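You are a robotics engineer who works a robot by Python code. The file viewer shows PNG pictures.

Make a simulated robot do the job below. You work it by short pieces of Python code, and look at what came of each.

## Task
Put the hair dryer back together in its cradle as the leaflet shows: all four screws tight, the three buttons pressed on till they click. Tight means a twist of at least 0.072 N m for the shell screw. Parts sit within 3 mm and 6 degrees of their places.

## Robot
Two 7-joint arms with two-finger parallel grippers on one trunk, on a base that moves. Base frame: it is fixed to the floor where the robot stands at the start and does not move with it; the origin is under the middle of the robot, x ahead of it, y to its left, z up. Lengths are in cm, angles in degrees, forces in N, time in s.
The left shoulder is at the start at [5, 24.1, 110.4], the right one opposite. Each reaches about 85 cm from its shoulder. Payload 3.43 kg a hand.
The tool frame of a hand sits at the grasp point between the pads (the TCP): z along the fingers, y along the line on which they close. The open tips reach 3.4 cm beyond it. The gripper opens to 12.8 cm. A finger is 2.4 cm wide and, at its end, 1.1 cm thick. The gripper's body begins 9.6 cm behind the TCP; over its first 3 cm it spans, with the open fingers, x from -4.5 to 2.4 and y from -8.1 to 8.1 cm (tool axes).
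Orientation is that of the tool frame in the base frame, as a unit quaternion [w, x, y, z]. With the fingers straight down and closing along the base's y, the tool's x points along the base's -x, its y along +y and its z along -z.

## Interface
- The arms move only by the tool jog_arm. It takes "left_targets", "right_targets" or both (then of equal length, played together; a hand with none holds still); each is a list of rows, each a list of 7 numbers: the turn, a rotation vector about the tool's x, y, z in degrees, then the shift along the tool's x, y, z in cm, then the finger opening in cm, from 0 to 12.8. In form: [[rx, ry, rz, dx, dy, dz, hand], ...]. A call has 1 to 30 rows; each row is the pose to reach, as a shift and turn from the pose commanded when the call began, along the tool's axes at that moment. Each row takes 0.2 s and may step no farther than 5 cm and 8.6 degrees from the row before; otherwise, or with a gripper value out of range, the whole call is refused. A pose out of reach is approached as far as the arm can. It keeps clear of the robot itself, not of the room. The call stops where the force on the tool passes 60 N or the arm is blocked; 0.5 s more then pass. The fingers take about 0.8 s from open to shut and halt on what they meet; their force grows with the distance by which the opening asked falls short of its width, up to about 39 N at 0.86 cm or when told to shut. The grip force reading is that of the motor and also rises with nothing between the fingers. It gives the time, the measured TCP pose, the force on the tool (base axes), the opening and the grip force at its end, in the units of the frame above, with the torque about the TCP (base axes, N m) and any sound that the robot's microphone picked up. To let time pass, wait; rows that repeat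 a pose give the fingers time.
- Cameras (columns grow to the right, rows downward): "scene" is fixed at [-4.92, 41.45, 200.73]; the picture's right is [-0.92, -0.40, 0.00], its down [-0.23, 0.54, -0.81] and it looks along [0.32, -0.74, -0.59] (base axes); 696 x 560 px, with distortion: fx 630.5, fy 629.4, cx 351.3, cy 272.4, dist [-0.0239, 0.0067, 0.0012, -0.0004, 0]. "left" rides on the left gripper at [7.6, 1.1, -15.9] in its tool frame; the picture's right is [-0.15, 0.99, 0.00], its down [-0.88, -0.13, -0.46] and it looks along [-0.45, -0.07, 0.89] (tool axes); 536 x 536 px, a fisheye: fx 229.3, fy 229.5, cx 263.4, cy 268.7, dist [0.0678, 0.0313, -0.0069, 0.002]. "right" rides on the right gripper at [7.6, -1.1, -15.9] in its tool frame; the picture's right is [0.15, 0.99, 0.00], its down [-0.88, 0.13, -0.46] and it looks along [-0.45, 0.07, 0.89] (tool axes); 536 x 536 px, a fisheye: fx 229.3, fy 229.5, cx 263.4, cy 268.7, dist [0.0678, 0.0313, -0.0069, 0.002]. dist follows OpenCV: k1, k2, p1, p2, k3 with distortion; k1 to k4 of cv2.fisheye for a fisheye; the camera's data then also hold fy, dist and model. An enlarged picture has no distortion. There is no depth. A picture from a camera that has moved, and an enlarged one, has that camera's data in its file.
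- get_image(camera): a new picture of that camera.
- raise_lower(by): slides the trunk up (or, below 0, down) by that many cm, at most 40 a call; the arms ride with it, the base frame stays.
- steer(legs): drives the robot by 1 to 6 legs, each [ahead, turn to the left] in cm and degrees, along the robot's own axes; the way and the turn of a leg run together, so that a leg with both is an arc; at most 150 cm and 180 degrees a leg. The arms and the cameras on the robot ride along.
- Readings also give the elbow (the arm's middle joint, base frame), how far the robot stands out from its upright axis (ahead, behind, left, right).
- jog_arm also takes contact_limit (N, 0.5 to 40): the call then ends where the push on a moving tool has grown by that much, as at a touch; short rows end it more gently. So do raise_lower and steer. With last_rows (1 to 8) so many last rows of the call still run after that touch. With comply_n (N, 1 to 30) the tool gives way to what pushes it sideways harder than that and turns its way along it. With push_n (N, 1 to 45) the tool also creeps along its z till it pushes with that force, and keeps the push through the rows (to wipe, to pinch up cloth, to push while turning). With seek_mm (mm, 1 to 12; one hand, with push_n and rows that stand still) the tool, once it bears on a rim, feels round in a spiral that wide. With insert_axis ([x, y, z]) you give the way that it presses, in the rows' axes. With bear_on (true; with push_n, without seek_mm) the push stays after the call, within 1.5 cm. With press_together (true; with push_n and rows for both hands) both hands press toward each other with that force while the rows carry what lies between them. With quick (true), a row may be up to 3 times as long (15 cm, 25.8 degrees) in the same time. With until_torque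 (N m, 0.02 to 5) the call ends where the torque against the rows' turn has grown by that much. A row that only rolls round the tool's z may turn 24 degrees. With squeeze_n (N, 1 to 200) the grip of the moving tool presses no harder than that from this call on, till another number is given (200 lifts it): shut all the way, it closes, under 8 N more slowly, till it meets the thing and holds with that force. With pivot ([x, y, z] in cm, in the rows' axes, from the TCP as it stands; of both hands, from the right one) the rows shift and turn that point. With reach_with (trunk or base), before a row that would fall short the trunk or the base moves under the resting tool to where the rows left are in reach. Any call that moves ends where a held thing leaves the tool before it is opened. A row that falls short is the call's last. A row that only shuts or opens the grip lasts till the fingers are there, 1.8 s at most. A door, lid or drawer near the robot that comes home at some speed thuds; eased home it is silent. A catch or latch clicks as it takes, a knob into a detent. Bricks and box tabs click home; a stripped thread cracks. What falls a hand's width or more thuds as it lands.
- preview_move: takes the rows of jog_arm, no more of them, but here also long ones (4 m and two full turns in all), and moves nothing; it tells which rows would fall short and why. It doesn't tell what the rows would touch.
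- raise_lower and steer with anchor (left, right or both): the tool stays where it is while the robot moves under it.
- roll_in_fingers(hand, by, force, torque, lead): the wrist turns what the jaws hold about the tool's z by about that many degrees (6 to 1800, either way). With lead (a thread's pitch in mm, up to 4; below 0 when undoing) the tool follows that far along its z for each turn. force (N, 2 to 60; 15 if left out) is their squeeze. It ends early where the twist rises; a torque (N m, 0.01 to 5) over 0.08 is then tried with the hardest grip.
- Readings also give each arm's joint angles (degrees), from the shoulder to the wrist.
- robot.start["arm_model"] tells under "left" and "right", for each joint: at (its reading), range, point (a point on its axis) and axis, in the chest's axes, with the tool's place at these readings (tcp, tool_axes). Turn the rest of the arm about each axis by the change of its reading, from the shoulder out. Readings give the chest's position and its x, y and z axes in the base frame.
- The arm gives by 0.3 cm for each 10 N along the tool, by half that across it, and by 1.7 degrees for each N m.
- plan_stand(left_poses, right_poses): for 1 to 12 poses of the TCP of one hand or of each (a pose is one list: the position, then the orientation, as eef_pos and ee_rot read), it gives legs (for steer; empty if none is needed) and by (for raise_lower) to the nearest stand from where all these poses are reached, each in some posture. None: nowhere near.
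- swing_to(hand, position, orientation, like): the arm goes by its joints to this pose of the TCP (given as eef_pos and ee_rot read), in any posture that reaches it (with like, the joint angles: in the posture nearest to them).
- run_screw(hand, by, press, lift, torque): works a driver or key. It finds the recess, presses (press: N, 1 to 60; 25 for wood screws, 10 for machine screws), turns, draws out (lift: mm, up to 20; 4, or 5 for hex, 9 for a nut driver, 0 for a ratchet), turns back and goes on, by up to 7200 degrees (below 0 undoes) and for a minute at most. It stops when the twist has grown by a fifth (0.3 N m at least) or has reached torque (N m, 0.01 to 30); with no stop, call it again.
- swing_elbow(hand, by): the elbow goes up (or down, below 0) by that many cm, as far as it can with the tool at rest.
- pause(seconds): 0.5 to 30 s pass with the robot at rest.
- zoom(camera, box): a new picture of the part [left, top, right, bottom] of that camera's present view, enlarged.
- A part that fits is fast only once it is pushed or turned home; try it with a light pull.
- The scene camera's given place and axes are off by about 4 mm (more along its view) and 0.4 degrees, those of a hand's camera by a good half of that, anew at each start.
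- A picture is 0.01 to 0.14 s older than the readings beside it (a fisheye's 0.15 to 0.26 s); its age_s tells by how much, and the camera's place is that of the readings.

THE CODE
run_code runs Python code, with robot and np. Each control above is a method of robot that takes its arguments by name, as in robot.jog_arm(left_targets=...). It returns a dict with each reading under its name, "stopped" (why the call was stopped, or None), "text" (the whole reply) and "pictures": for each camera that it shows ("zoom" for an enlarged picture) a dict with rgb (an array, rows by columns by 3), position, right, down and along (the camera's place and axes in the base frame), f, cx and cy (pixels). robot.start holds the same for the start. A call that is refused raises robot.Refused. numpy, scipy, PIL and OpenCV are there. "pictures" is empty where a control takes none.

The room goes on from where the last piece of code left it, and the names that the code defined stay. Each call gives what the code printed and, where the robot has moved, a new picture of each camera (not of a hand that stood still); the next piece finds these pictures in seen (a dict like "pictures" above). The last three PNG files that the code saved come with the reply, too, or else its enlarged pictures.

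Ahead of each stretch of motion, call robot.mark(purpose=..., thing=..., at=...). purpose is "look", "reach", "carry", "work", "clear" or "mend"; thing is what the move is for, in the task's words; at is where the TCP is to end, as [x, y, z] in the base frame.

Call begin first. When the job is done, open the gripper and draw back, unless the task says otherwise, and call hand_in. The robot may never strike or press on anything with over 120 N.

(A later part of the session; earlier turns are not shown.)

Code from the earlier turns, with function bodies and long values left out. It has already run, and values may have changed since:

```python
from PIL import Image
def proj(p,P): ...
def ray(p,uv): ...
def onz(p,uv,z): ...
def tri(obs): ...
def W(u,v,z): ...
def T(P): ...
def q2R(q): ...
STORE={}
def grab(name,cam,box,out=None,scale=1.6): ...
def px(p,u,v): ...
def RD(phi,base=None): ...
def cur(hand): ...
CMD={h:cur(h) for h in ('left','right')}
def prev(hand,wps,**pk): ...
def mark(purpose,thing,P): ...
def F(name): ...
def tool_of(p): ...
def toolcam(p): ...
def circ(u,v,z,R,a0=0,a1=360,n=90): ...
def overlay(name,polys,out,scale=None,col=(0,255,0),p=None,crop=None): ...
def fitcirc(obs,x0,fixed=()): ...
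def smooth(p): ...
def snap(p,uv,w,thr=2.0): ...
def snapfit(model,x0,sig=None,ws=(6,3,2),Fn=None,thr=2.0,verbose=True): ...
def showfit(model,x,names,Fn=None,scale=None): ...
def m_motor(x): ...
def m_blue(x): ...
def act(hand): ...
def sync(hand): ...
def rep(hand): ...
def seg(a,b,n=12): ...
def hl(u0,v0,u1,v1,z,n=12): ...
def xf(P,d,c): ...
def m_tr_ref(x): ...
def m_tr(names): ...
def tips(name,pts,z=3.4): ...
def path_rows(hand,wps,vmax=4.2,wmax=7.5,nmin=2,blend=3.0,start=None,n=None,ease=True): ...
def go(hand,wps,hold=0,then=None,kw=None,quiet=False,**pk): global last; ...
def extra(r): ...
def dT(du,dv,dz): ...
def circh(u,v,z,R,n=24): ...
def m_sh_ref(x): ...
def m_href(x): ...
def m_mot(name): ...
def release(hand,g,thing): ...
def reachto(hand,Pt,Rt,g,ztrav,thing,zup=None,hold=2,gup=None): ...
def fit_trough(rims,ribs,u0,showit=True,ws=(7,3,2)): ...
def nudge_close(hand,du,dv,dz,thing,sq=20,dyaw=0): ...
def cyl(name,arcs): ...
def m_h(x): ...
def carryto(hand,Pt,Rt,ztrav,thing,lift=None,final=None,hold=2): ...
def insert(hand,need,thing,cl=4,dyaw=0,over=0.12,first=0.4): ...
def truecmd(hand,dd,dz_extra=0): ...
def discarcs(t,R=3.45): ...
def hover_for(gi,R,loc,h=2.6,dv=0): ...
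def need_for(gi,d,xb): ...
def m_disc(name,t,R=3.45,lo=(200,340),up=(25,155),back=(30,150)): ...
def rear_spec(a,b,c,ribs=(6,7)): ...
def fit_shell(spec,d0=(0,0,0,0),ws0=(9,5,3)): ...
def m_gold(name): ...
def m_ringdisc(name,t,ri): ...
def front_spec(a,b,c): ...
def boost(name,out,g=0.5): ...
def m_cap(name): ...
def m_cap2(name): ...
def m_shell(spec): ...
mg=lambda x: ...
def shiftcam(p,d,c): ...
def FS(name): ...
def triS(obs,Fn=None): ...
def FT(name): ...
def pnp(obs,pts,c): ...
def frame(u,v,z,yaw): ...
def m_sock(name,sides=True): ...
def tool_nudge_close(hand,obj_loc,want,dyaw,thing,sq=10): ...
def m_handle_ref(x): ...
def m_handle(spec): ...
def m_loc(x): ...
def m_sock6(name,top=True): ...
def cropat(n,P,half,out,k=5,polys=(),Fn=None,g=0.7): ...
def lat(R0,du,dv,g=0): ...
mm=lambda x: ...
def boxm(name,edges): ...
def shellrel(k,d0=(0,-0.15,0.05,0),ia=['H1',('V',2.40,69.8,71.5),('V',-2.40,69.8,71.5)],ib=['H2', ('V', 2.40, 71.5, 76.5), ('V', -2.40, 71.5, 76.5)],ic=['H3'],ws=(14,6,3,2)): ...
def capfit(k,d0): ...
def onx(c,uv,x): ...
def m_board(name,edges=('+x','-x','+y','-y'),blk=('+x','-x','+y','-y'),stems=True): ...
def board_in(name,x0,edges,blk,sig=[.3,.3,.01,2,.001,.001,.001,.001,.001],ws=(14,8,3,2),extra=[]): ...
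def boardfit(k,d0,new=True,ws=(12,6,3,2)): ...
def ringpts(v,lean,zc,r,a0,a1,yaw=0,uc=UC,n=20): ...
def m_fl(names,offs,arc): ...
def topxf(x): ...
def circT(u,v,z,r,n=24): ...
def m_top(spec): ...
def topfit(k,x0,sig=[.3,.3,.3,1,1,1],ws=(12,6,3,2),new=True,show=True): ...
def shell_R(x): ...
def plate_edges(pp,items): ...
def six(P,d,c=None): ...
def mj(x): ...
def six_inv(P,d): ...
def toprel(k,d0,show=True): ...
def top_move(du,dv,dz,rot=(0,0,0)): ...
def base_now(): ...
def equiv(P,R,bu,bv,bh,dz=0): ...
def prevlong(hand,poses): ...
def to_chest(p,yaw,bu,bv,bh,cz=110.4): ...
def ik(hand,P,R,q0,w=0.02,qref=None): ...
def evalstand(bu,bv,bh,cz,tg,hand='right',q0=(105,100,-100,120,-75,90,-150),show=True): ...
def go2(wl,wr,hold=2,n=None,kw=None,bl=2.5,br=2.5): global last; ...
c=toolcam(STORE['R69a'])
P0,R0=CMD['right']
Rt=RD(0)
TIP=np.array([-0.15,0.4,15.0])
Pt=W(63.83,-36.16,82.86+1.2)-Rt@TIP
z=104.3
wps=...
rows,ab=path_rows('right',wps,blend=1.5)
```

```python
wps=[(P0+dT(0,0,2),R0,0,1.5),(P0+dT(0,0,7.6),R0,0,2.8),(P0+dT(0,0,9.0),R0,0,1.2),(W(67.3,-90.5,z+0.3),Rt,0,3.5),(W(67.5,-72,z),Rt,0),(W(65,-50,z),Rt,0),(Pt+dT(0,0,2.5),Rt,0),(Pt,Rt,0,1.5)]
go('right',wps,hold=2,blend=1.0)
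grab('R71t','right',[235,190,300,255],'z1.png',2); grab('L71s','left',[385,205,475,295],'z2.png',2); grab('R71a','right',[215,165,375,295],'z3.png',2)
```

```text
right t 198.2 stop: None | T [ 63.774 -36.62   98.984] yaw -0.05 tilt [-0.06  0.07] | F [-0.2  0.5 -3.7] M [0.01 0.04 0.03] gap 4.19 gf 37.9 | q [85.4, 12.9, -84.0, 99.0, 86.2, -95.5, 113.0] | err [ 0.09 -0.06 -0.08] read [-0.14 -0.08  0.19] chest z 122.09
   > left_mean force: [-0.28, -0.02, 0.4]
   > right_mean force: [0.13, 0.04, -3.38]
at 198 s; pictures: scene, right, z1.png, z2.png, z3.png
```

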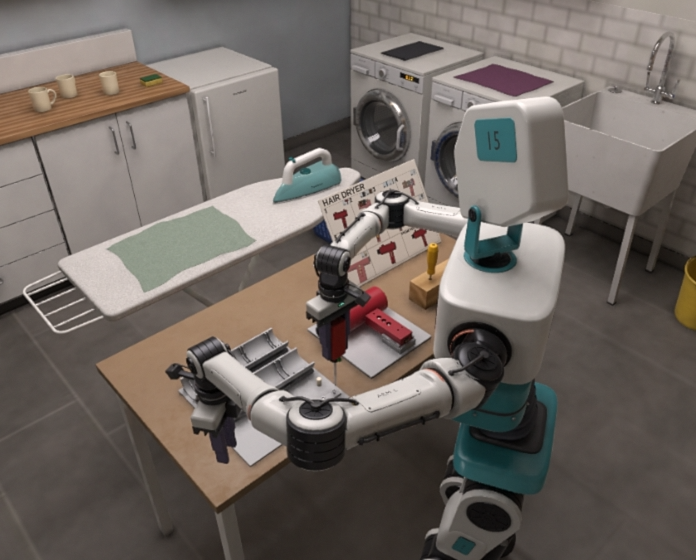

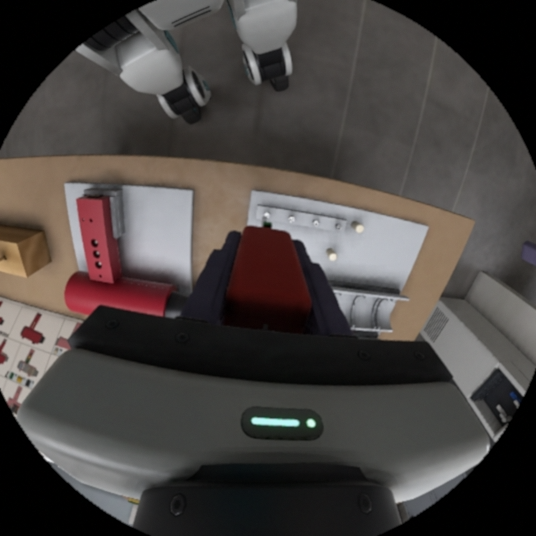

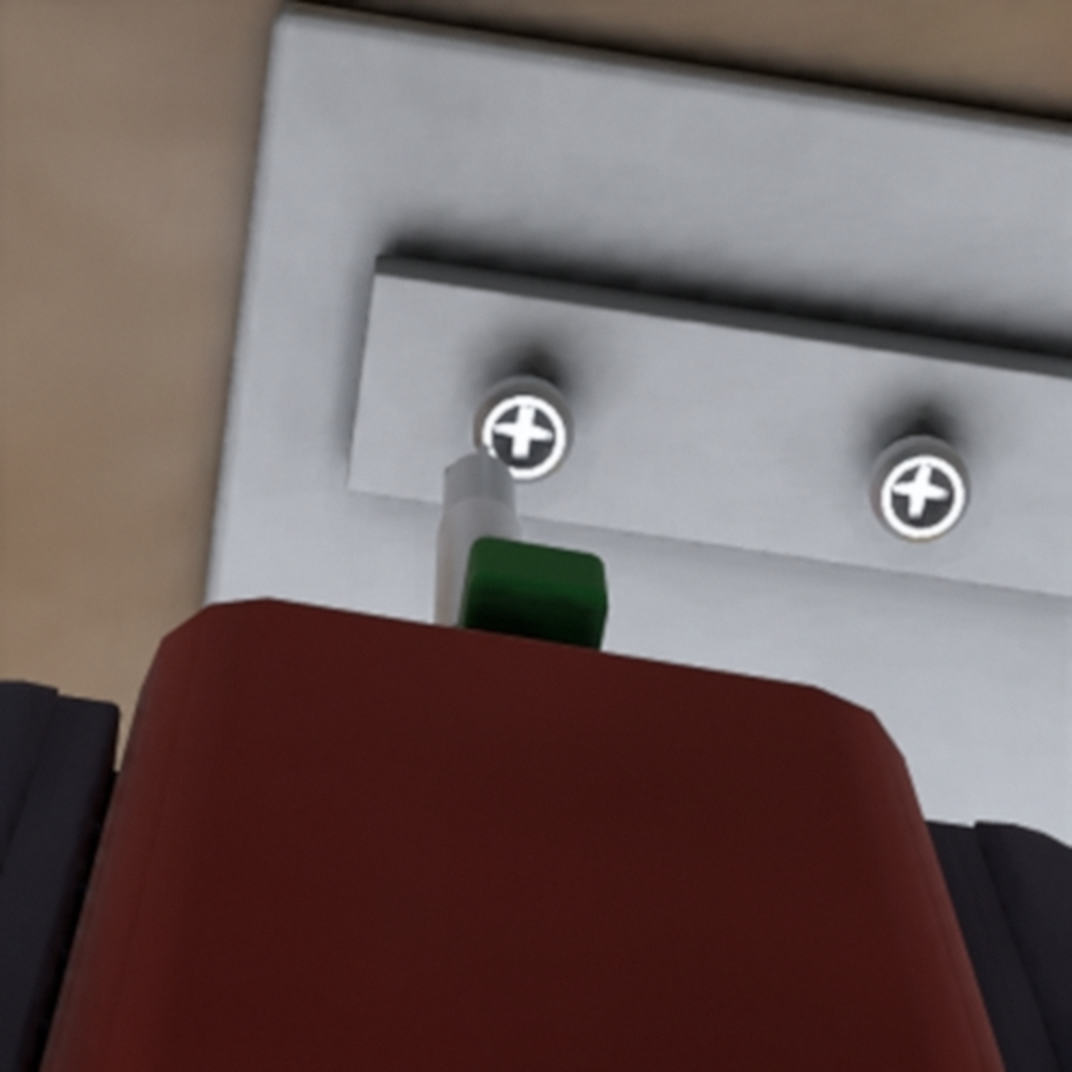

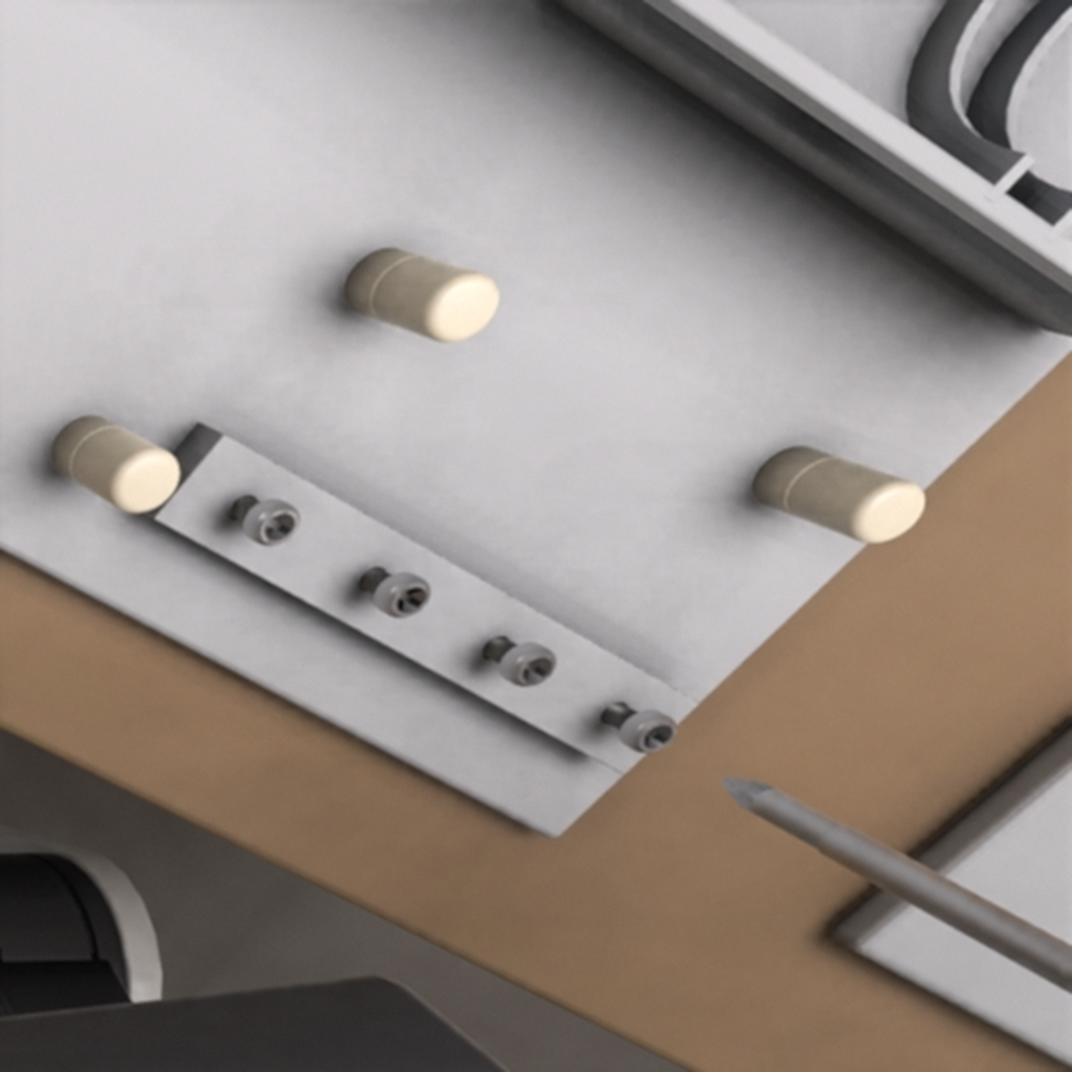

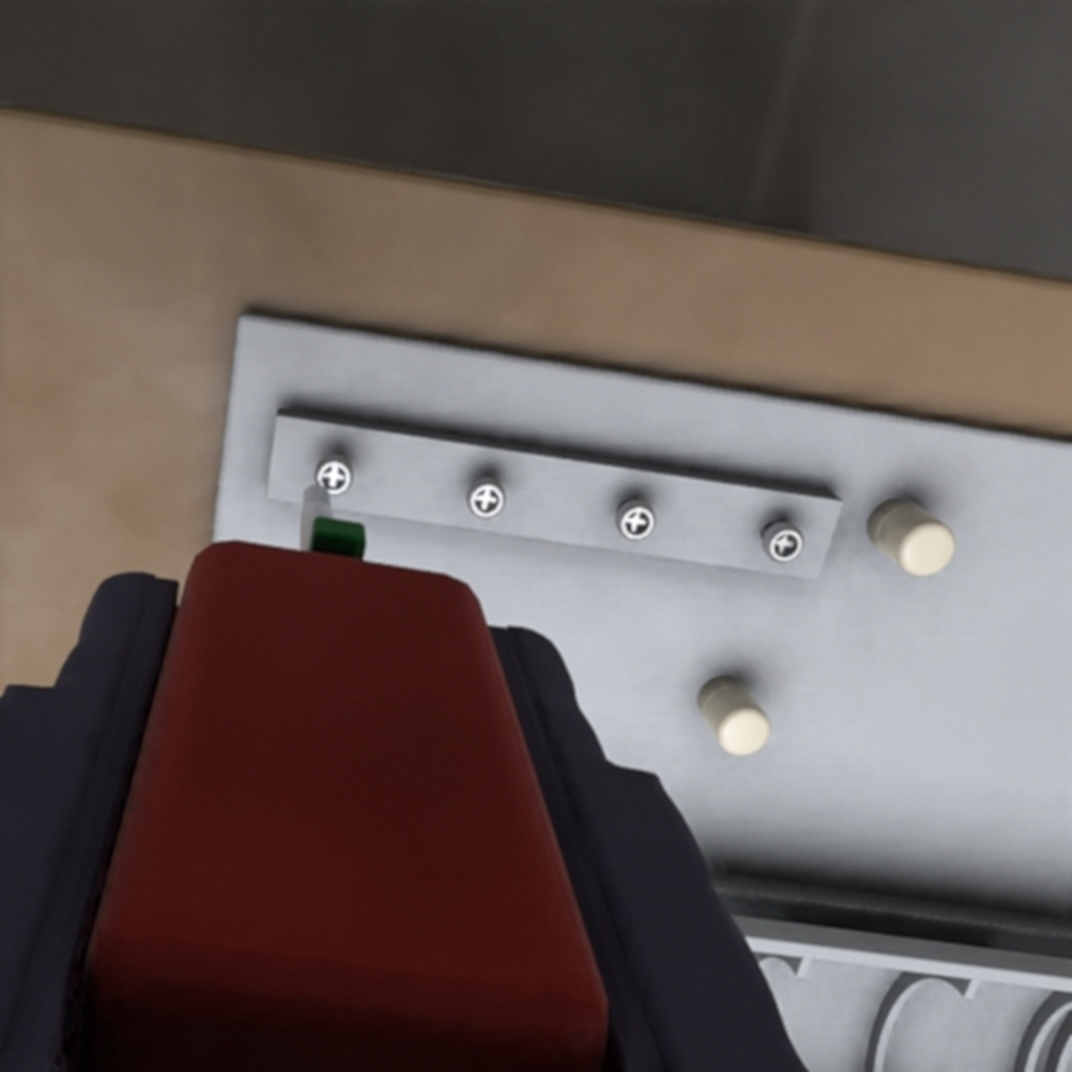

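```python
def shifted(n,uv,X):
    """camera moved sideways so that pixel uv points at X"""
    q=dict(F(n)); d_=ray(q,px(STORE[n],*uv)); t=(X-q['position'])@d_; q['position']=q['position']+(X-(q['position']+t*d_)); return q
grab('L71z','left',[425,245,470,290],'z1.png',2)
A=W(63.83,-36.16,82.86)
print('A by tri',triS([('R71t',524,437),('L71s',657,733)],Fn=F))
for nm,pr,pl in [('B',(486,499),(537,667)),('C',(636,522),(411,597)),('D',(785,544),(279,524))]: print(nm,triS([('R71a',*pr),('L71s',*pl)],Fn=F))
qr_=shifted('R71t',(524,437),A); ql_=shifted('L71s',(657,733),A)
for nm,pr,pl in [('ring',(480,488),(755,795)),('tip',(481,472),(725,781))]:
    X,res=tri([(qr_,px(STORE['R71t'],*pr)),(ql_,px(STORE['L71s'],*pl))]); print(nm,T(X-A),res)
P,R=tool_of(STORE['R71t']); print(T(P),T(qr_['position']-F('R71t')['position']))
cropat('R71t',onz(F('R71t'),(245,235),84),45,'z2.png',k=10,g=0.6)
```

```text
A by tri (array([ 64.007, -35.846,  83.215]), array([0.08, 0.08]))
B (array([ 63.984, -32.339,  83.193]), array([0.09, 0.09]))
C (array([ 63.995, -28.806,  83.164]), array([0.08, 0.08]))
D (array([ 63.992, -25.247,  83.147]), array([0.08, 0.08]))
ring [-0.093 -0.398  2.129] [0.041 0.041]
tip [-0.103 -0.378  1.519] [0.075 0.075]
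[ 63.774 -36.62   98.984] [-0.172 -0.342 -0.06 ]
at 198 s; pictures: z1.png, z2.png
```

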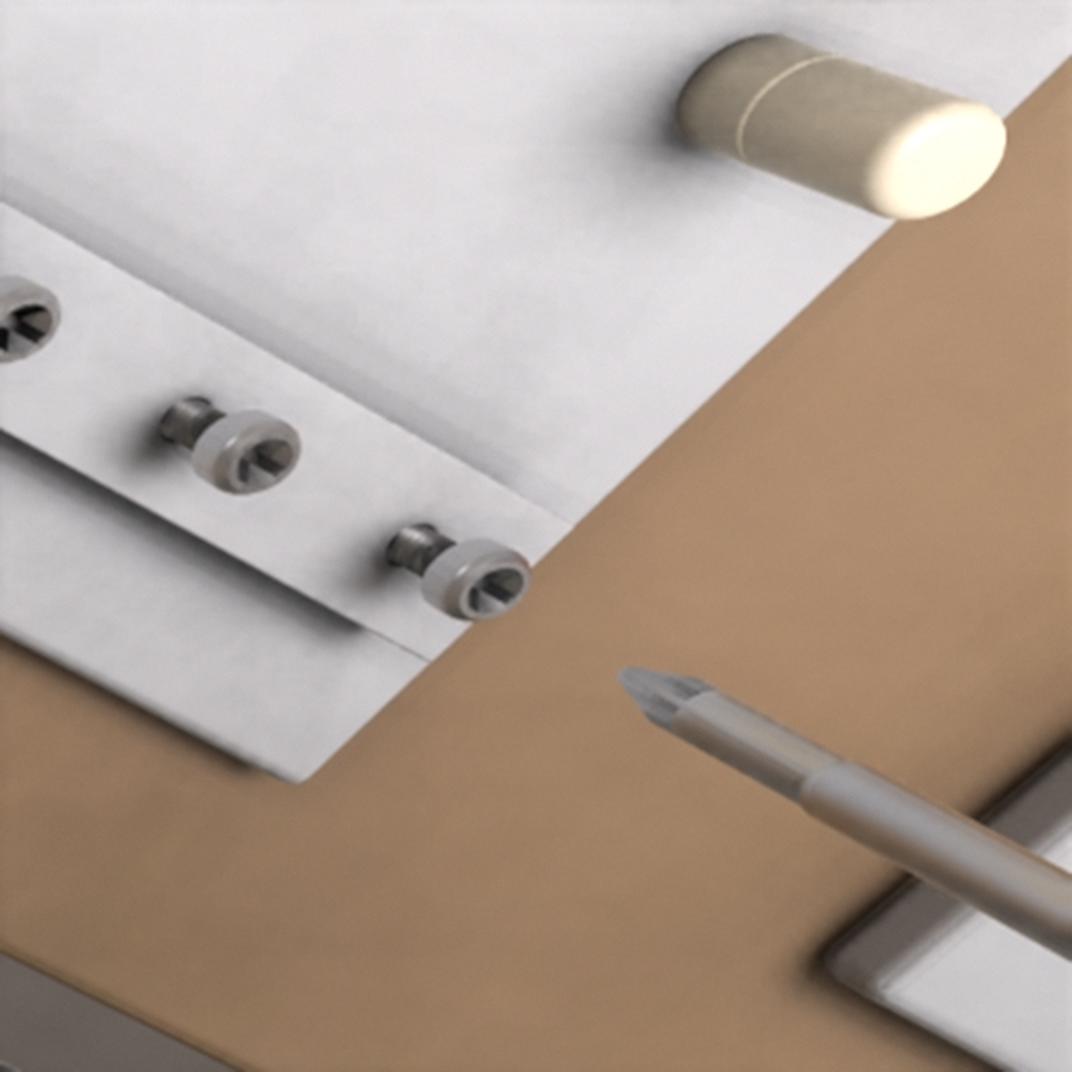

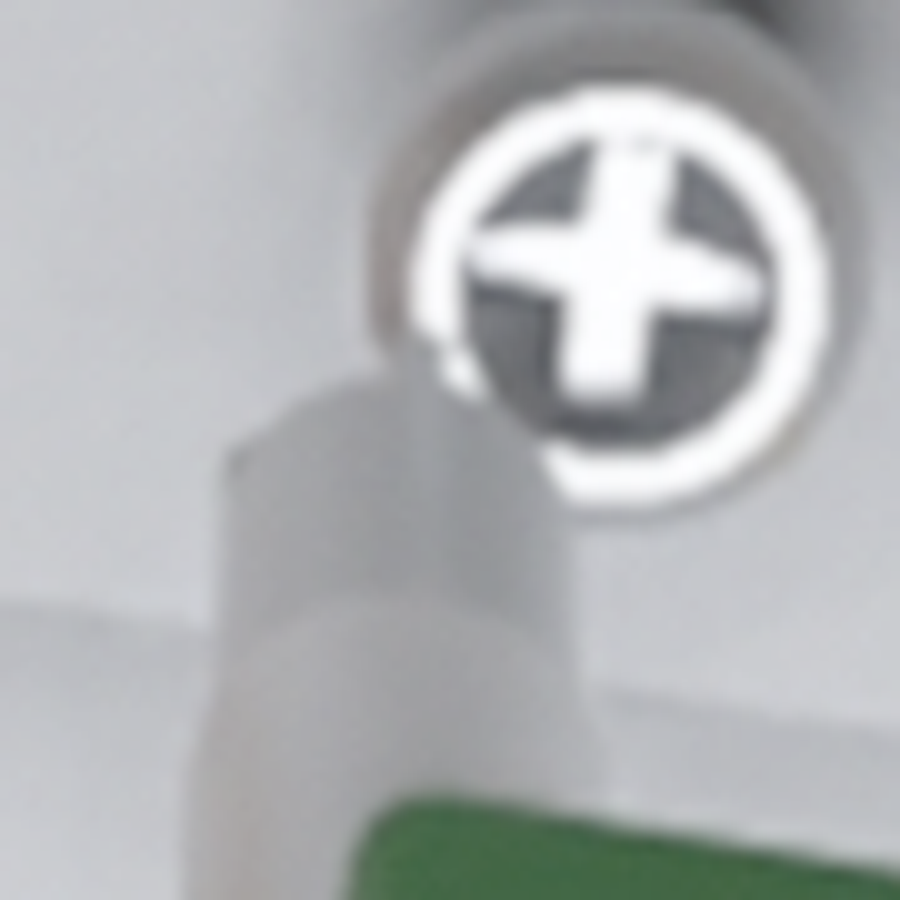

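```python
ql_=shifted('L71z',(497,591),A)
for nm,pr,pl in [('ring',(480,486),(688,706)),('tip',(481,471),(620,672))]:
    X,res=tri([(qr_,px(STORE['R71t'],*pr)),(ql_,px(STORE['L71z'],*pl))]); print(nm,T(X-A),res)
    Xa=X-(qr_['position']-F('R71t')['position']); print('   tool',R.T@(Xa-P))
# left camera alone for u: distance of the tip's ray from the vertical through A
for pl in [(620,672),(688,706),(830,785),(1000,880)]:
    d_=T(ray(ql_,px(STORE['L71z'],*pl))); c=T(ql_['position']); t=(-36.16-0.39-c[1])/d_[1]; print((c+t*d_-T(A)).round(3))
cu=np.array(cur('right')[0]); print(T(cu))
```

```text
ring [-0.073 -0.405  2.104] [0.011 0.011]
   tool [-0.169  0.38  13.96 ]
tip [-0.058 -0.376  1.37 ] [0.059 0.059]
   tool [-0.185  0.408 14.694]
[-0.114 -0.39   1.336]
[-0.083 -0.39   2.111]
[-0.087 -0.39   3.693]
[-0.095 -0.39   5.428]
[ 63.636 -36.703  99.17 ]
at 198 s; pictures: none, as the robot has not moved
```

```python
TIP=np.array([-0.16,0.39,14.72])
P0,R0=CMD['right']; Pt=P0+dT(0.08,0.37,-0.8); mark('reach','shell screw',Pt)
go('right',[(Pt,R0,0,0.5)],hold=2)
grab('R72t','right',[235,190,300,255],'z1.png',2); grab('L72z','left',[425,245,470,290],'z2.png',2)
```

```text
right t 199.5 stop: None | T [ 63.766 -36.212  98.524] yaw -0.06 tilt [0.03 0.03] | F [ 0.4  0.2 -3.2] M [ 0.    0.02 -0.01] gap 4.19 gf 38.1 | q [84.7, 12.2, -84.6, 98.0, 85.4, -94.9, 112.6] | err [ 0.01 -0.02  0.26] read [-0.12 -0.05 -0.19] chest z 122.09
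   > left_mean force: [-0.19, -0.28, 0.05]
   > right_mean force: [-0.03, -0.19, -3.16]
at 200 s; pictures: scene, right, z1.png, z2.png
```

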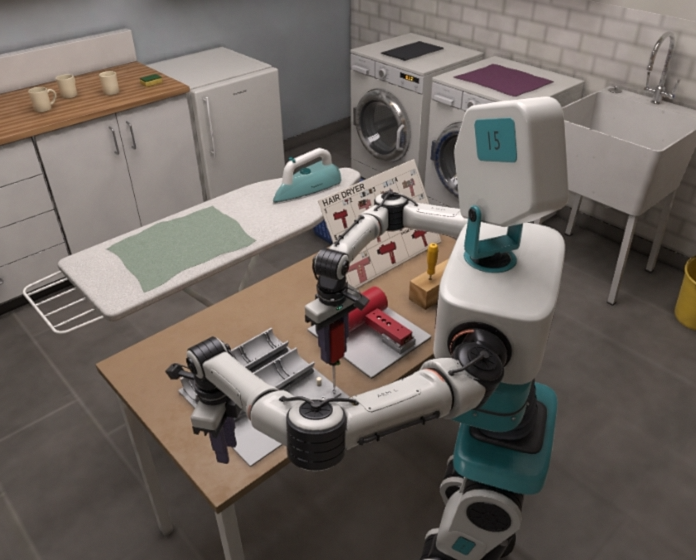

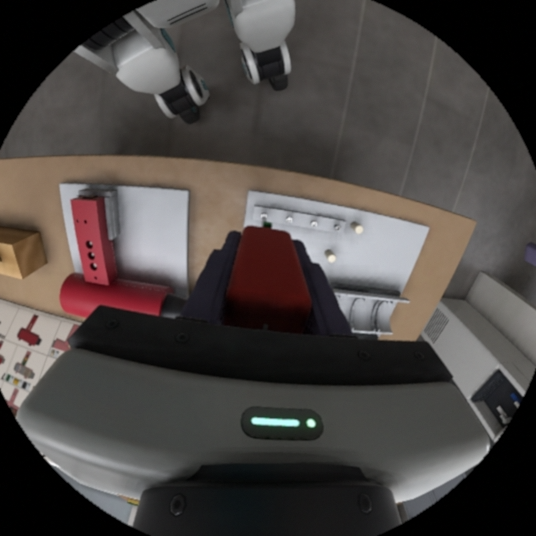

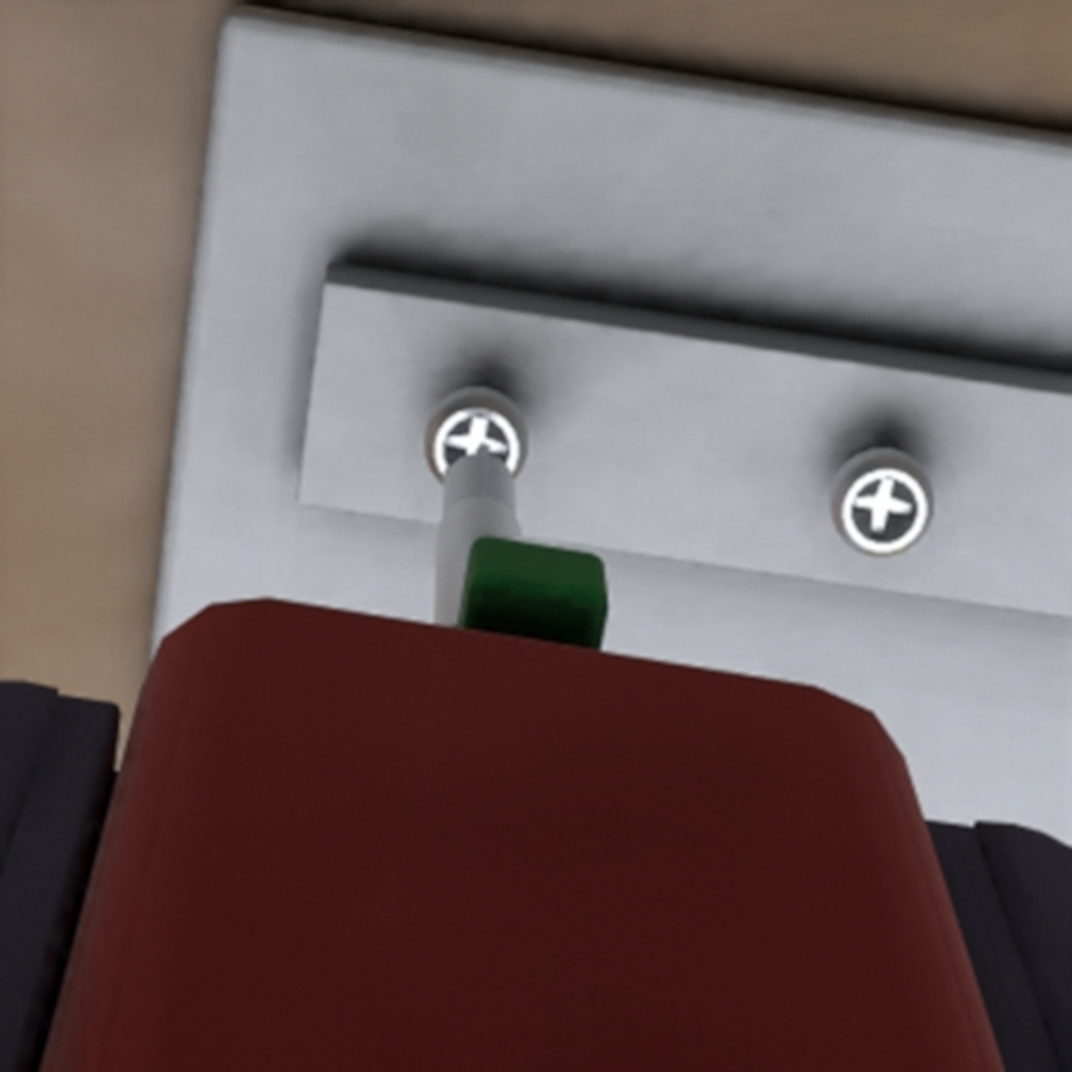

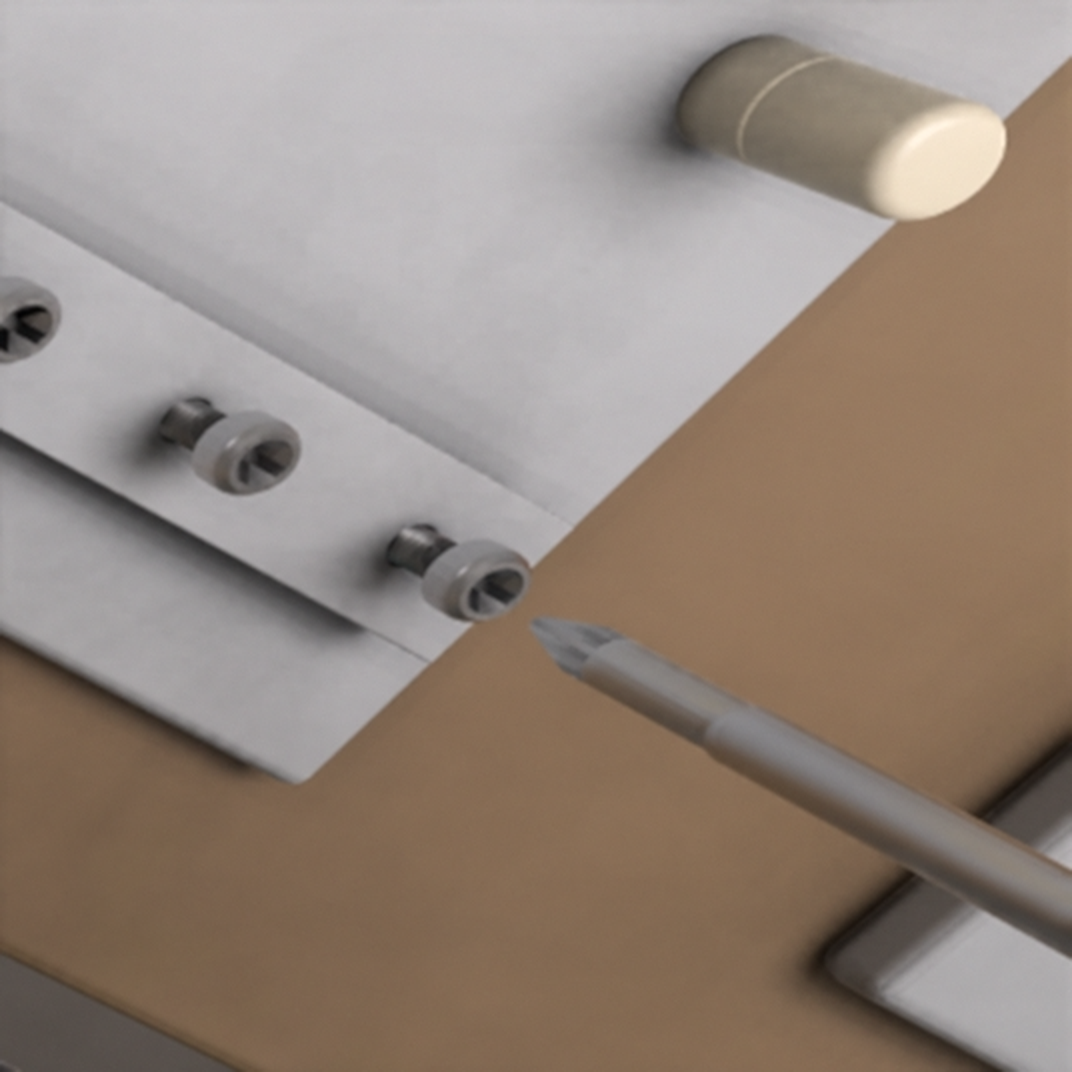

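```python
SC_CMD=CMD['right'][0].copy()
mark('work','shell screw',CMD['right'][0]+dT(0,0,1.0))
last=robot.run_screw(hand='right',by=360,press=5,lift=18); sync('right'); rep('right'); extra(last)
grab('R73t','right',[235,190,300,255],'z1.png',2); grab('L73z','left',[425,245,470,290],'z2.png',2)
```

```text
right t 291.5 stop: the bit has found no recess | T [ 64.207 -35.919  97.74 ] yaw 66.05 tilt [ 0.19 -0.6 ] | F [-0.4  0.9 -3.2] M [-0.    0.05  0.05] gap 4.18 gf 37.2 | q [83.0, 11.3, -83.7, 96.4, 83.7, -96.1, 45.6] | err [0. 0. 0.] read [-0.23  0.03 -0.05] chest z 122.09
   > turned: 0.0
at 292 s; pictures: scene, right, z1.png, z2.png
```

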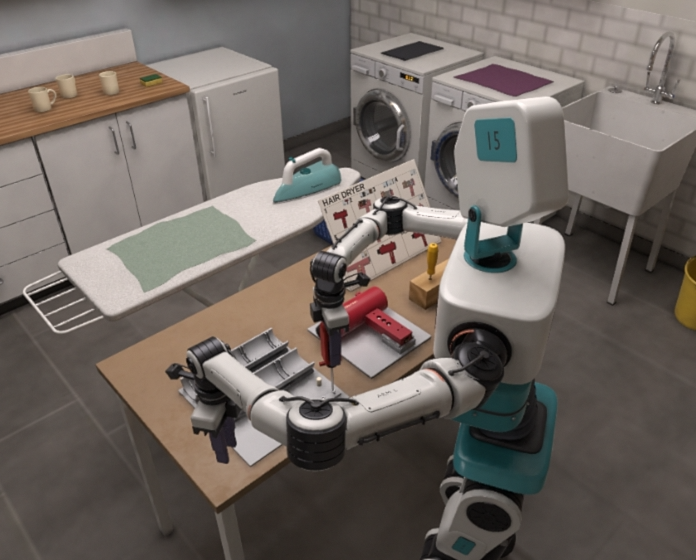

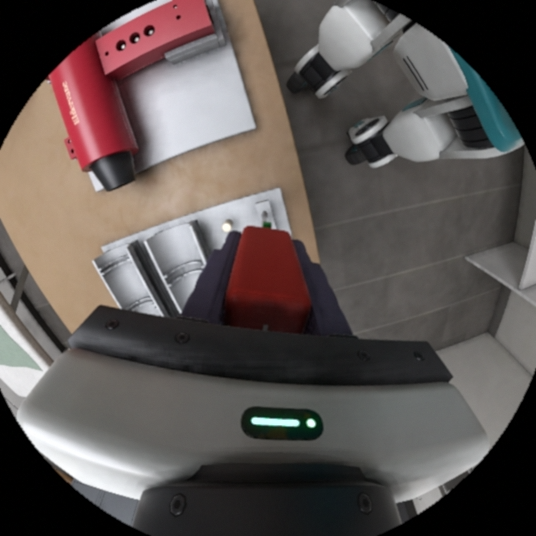

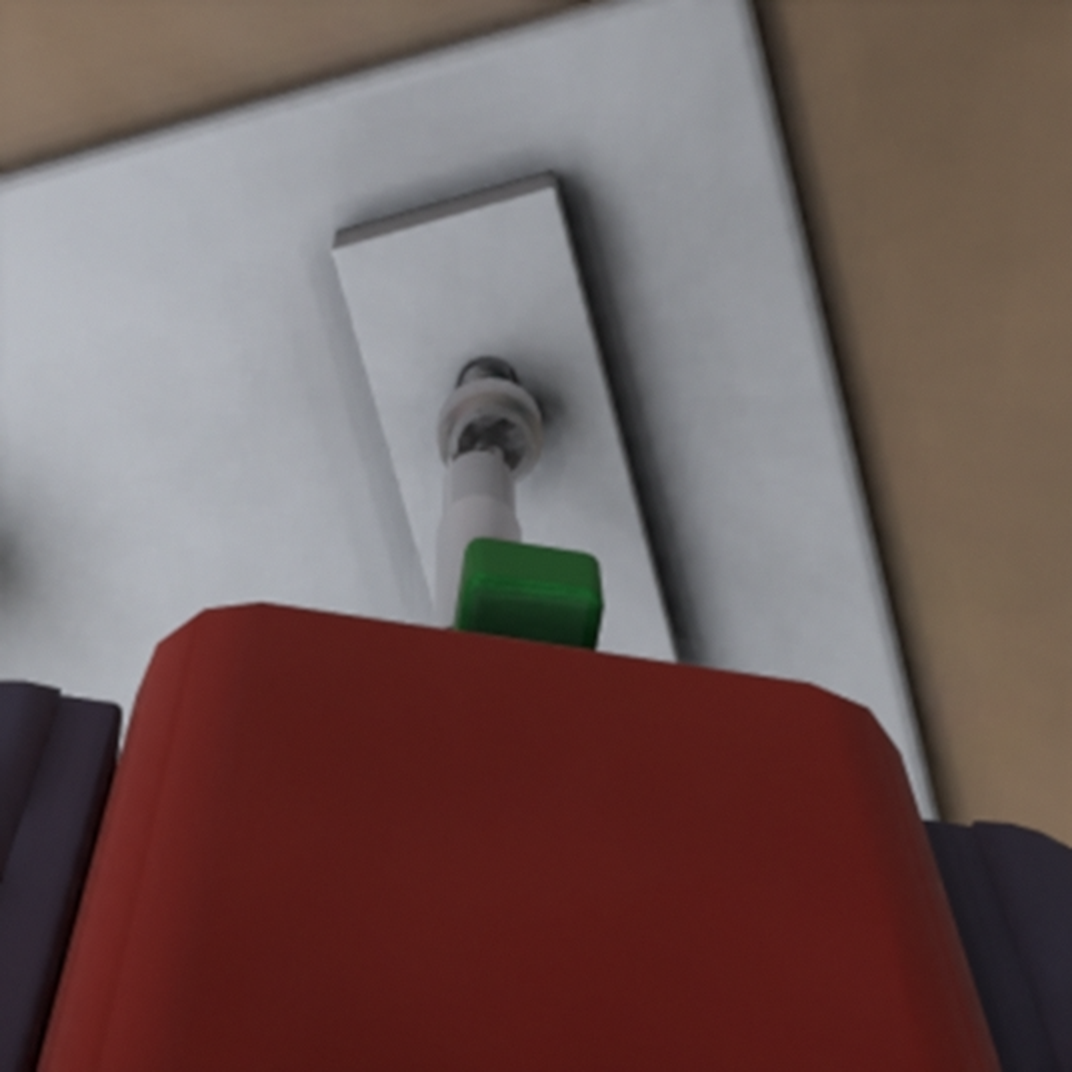

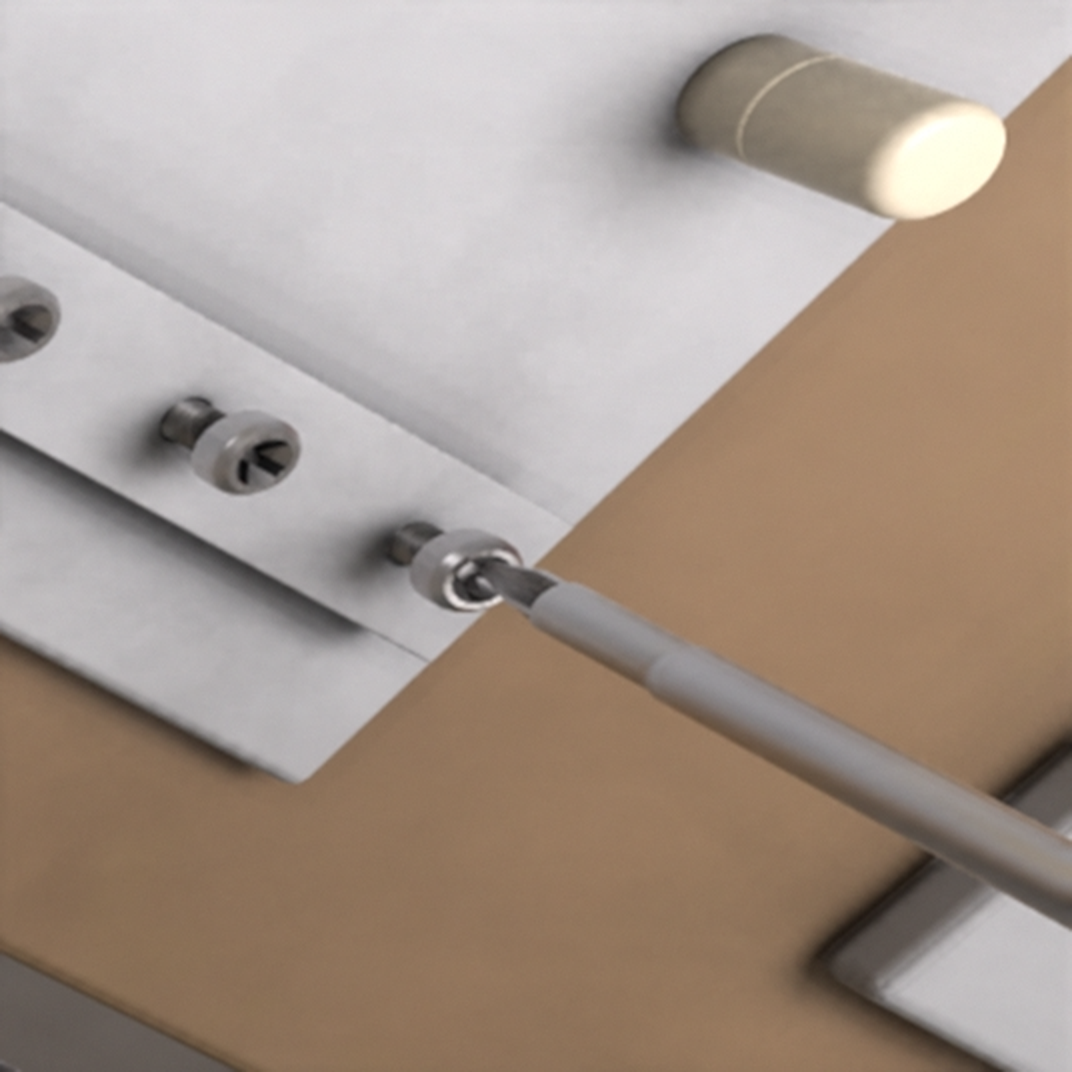

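```python
print(last['text'])
grab('L73y','left',[435,255,459,279],'z1.png',2); grab('R73y','right',[252,203,277,228],'z2.png',2); grab('S73','scene',[305,340,365,410],'z3.png',1.4)
```

```text
time: 291.5
left_eef_pos: [51.82, -23.78, 98.42]
left_ee_rot: [0.004, 0.995, 0.096, -0.002]
left_wrist_force: [0.1, 0.8, -0.1]
left_torque: [-0.03, -0.03, 0.01]
left_finger_gap: 3.03
left_grip_force: 0.0
left_joint angles: [107.1, 55.3, -115.0, 88.2, -79.3, 79.6, 37.2]
left_elbow: [24.47, -12.16, 126.99]
right_eef_pos: [44.26, -58.5, 97.69]
right_ee_rot: [-0.002, -0.361, 0.932, -0.004]
right_wrist_force: [0.0, 1.0, -3.2]
right_torque: [0.02, 0.05, 0.05]
right_finger_gap: 4.18
right_grip_force: 37.2
right_joint angles: [83.0, 11.3, -83.7, 96.4, 83.7, -96.1, 45.6]
right_elbow: [41.36, -87.69, 118.51]
trunk travel left (down, up): [-39.2, 0.9]
robot x, y, heading: [4.15, -62.29, 3.8]
stands out: [60.2, 28.0, 55.4, 33.4]
chest position: [3.95, -62.09, 122.09]
chest axes: [[0.998, 0.0625, -0.0002], [-0.0625, 0.998, 0.0], [0.0002, 0.0, 1.0]]
turned: 0.0
stopped: the bit has found no recess
at 292 s; pictures: z1.png, z2.png, z3.png
```

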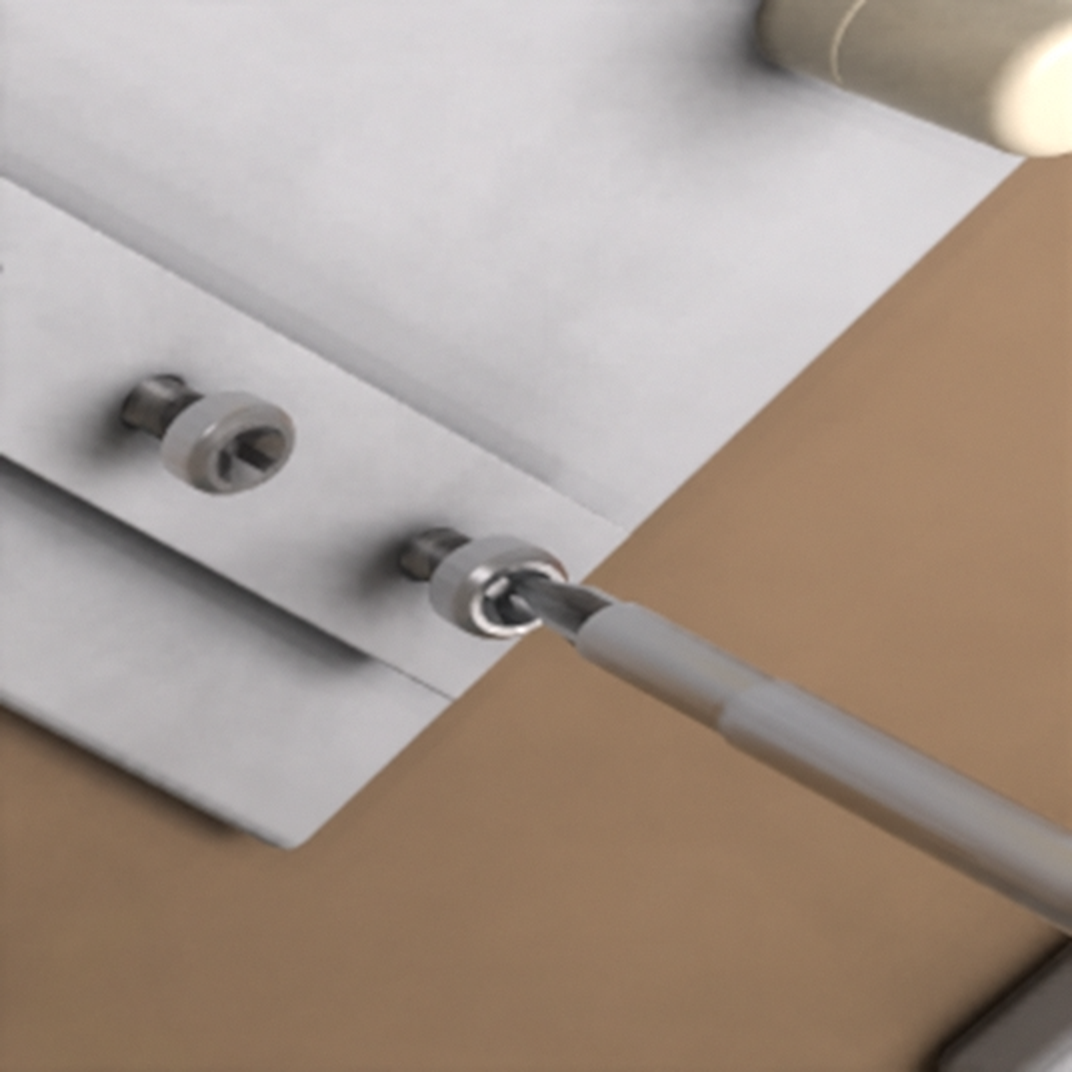

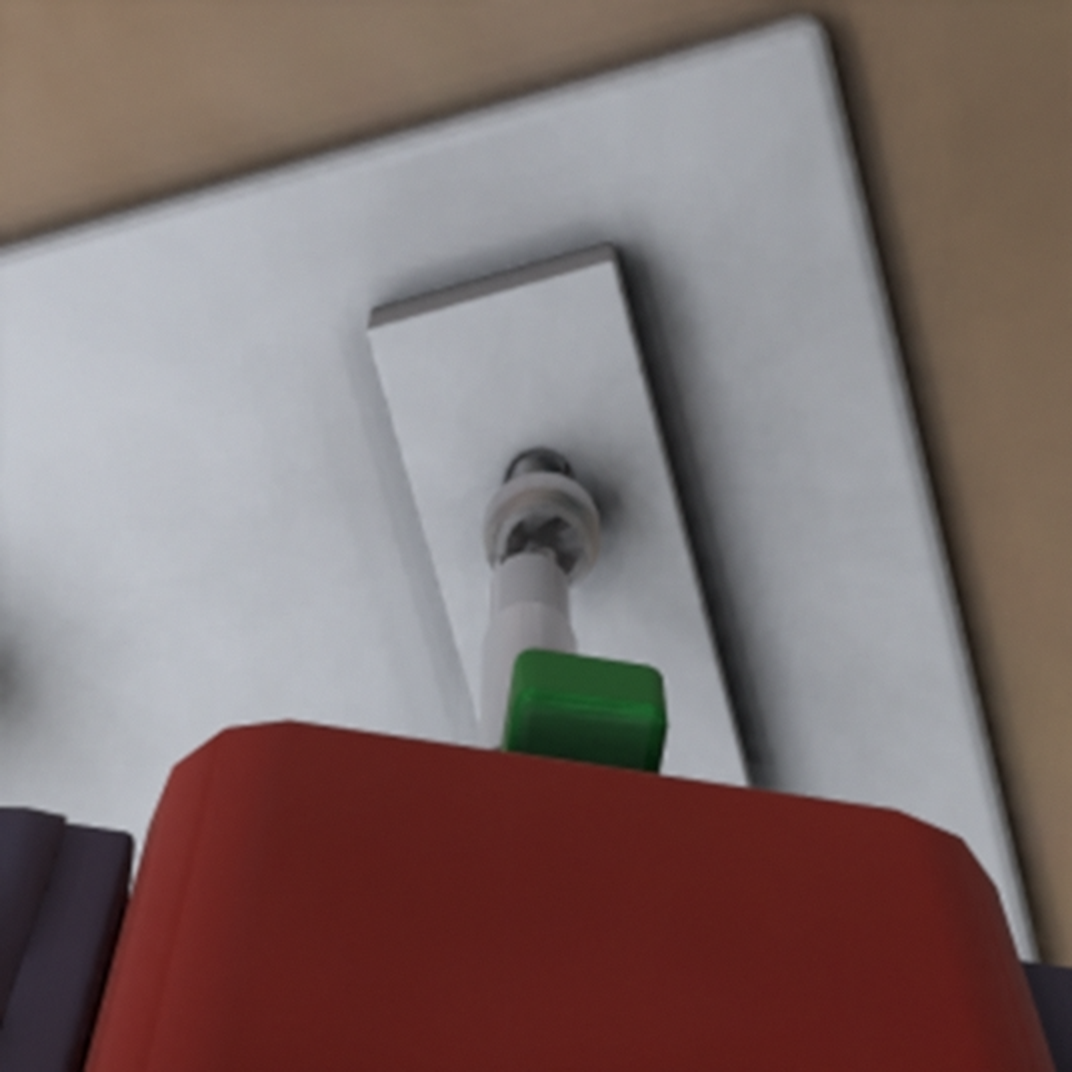

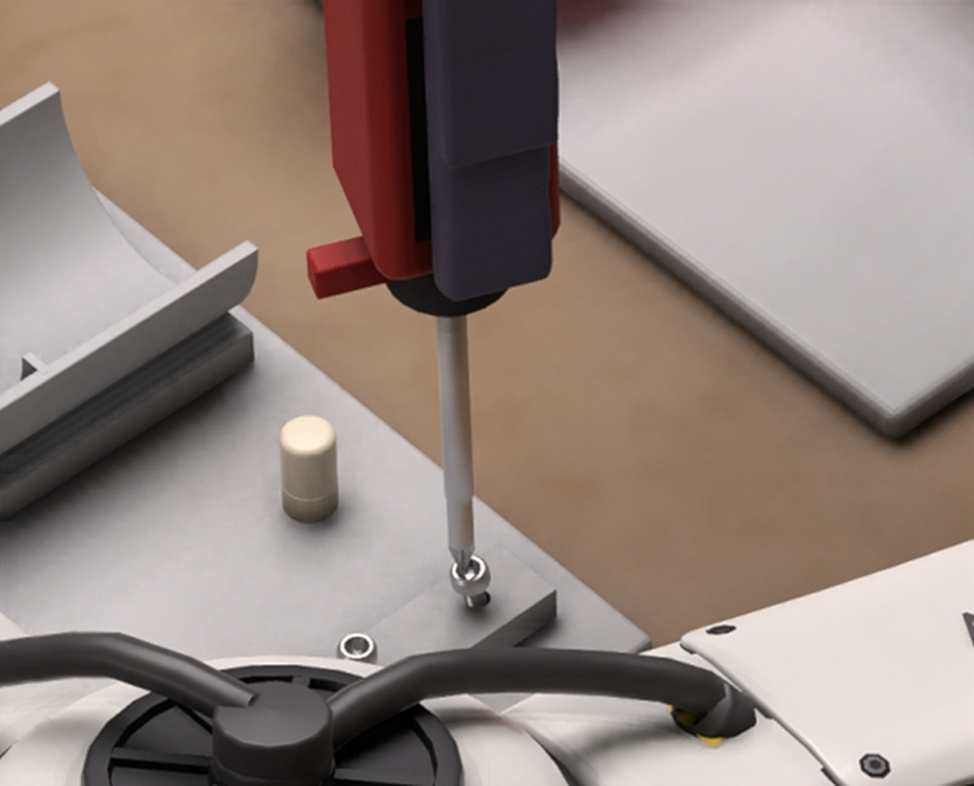

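```python
def crop2(n,cx,cy,half,k,g=0.7):
    im=STORE[n]['rgb']; x,y=int(cx/STORE[n]['scale']),int(cy/STORE[n]['scale']); c=im[y-half:y+half,x-half:x+half].astype(float)
    c=(c-c.min())/(np.percentile(c,99)-c.min()); c=(255*np.clip(c,0,1)**g).astype(np.uint8)
    return np.array(Image.fromarray(c).resize((2*half*k,2*half*k),Image.BICUBIC))
Image.fromarray(np.hstack([crop2('R73y',540,530,50,7),crop2('L73y',510,590,50,7)])).save('z1.png')
Image.fromarray(np.hstack([crop2('R72t',478,450,50,7),crop2('L72z',520,600,50,7)])).save('z2.png')
ql_=shifted('L73z',(497,591),A)   # same camera place as before: head's old spot
print('head (z=82.86)',T(onz(ql_,px(STORE['L73z'],482,582),82.86)-A))
P,R=tool_of(STORE['R73t']); tip=P+R@TIP; print('tip apparent',T(tip))
for nm,p_,z in [('hole',(487,386),81.73),('head',(492,443),82.86),('barcorner',(333,250),81.73),('barcorner',(555,190),81.73)]: print(nm,T(onz(F('R73t'),px(STORE['R73t'],*p_),z)))
for nm,p_,z in [('barcorner',(301,500),81.73),('barcorner',(327,282),81.73),('head',(478,450),82.86)]: print(nm,T(onz(F('R72t'),px(STORE['R72t'],*p_),z)))
P,R=tool_of(STORE['R72t']); print('tip apparent before',T(P+R@TIP))
```

```text
head (z=82.86) [0.006 0.245 0.   ]
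tip apparent [ 63.965 -35.768  83.017]
hole [ 63.837 -36.074  81.73 ]
head [ 63.852 -35.848  82.86 ]
barcorner [ 64.802 -37.536  81.73 ]
barcorner [ 62.846 -37.517  81.73 ]
barcorner [ 65.061 -37.289  81.73 ]
barcorner [ 63.104 -37.309  81.73 ]
head [ 64.091 -35.821  82.86 ]
tip apparent before [ 63.934 -35.816  83.805]
at 292 s; pictures: z1.png, z2.png
```

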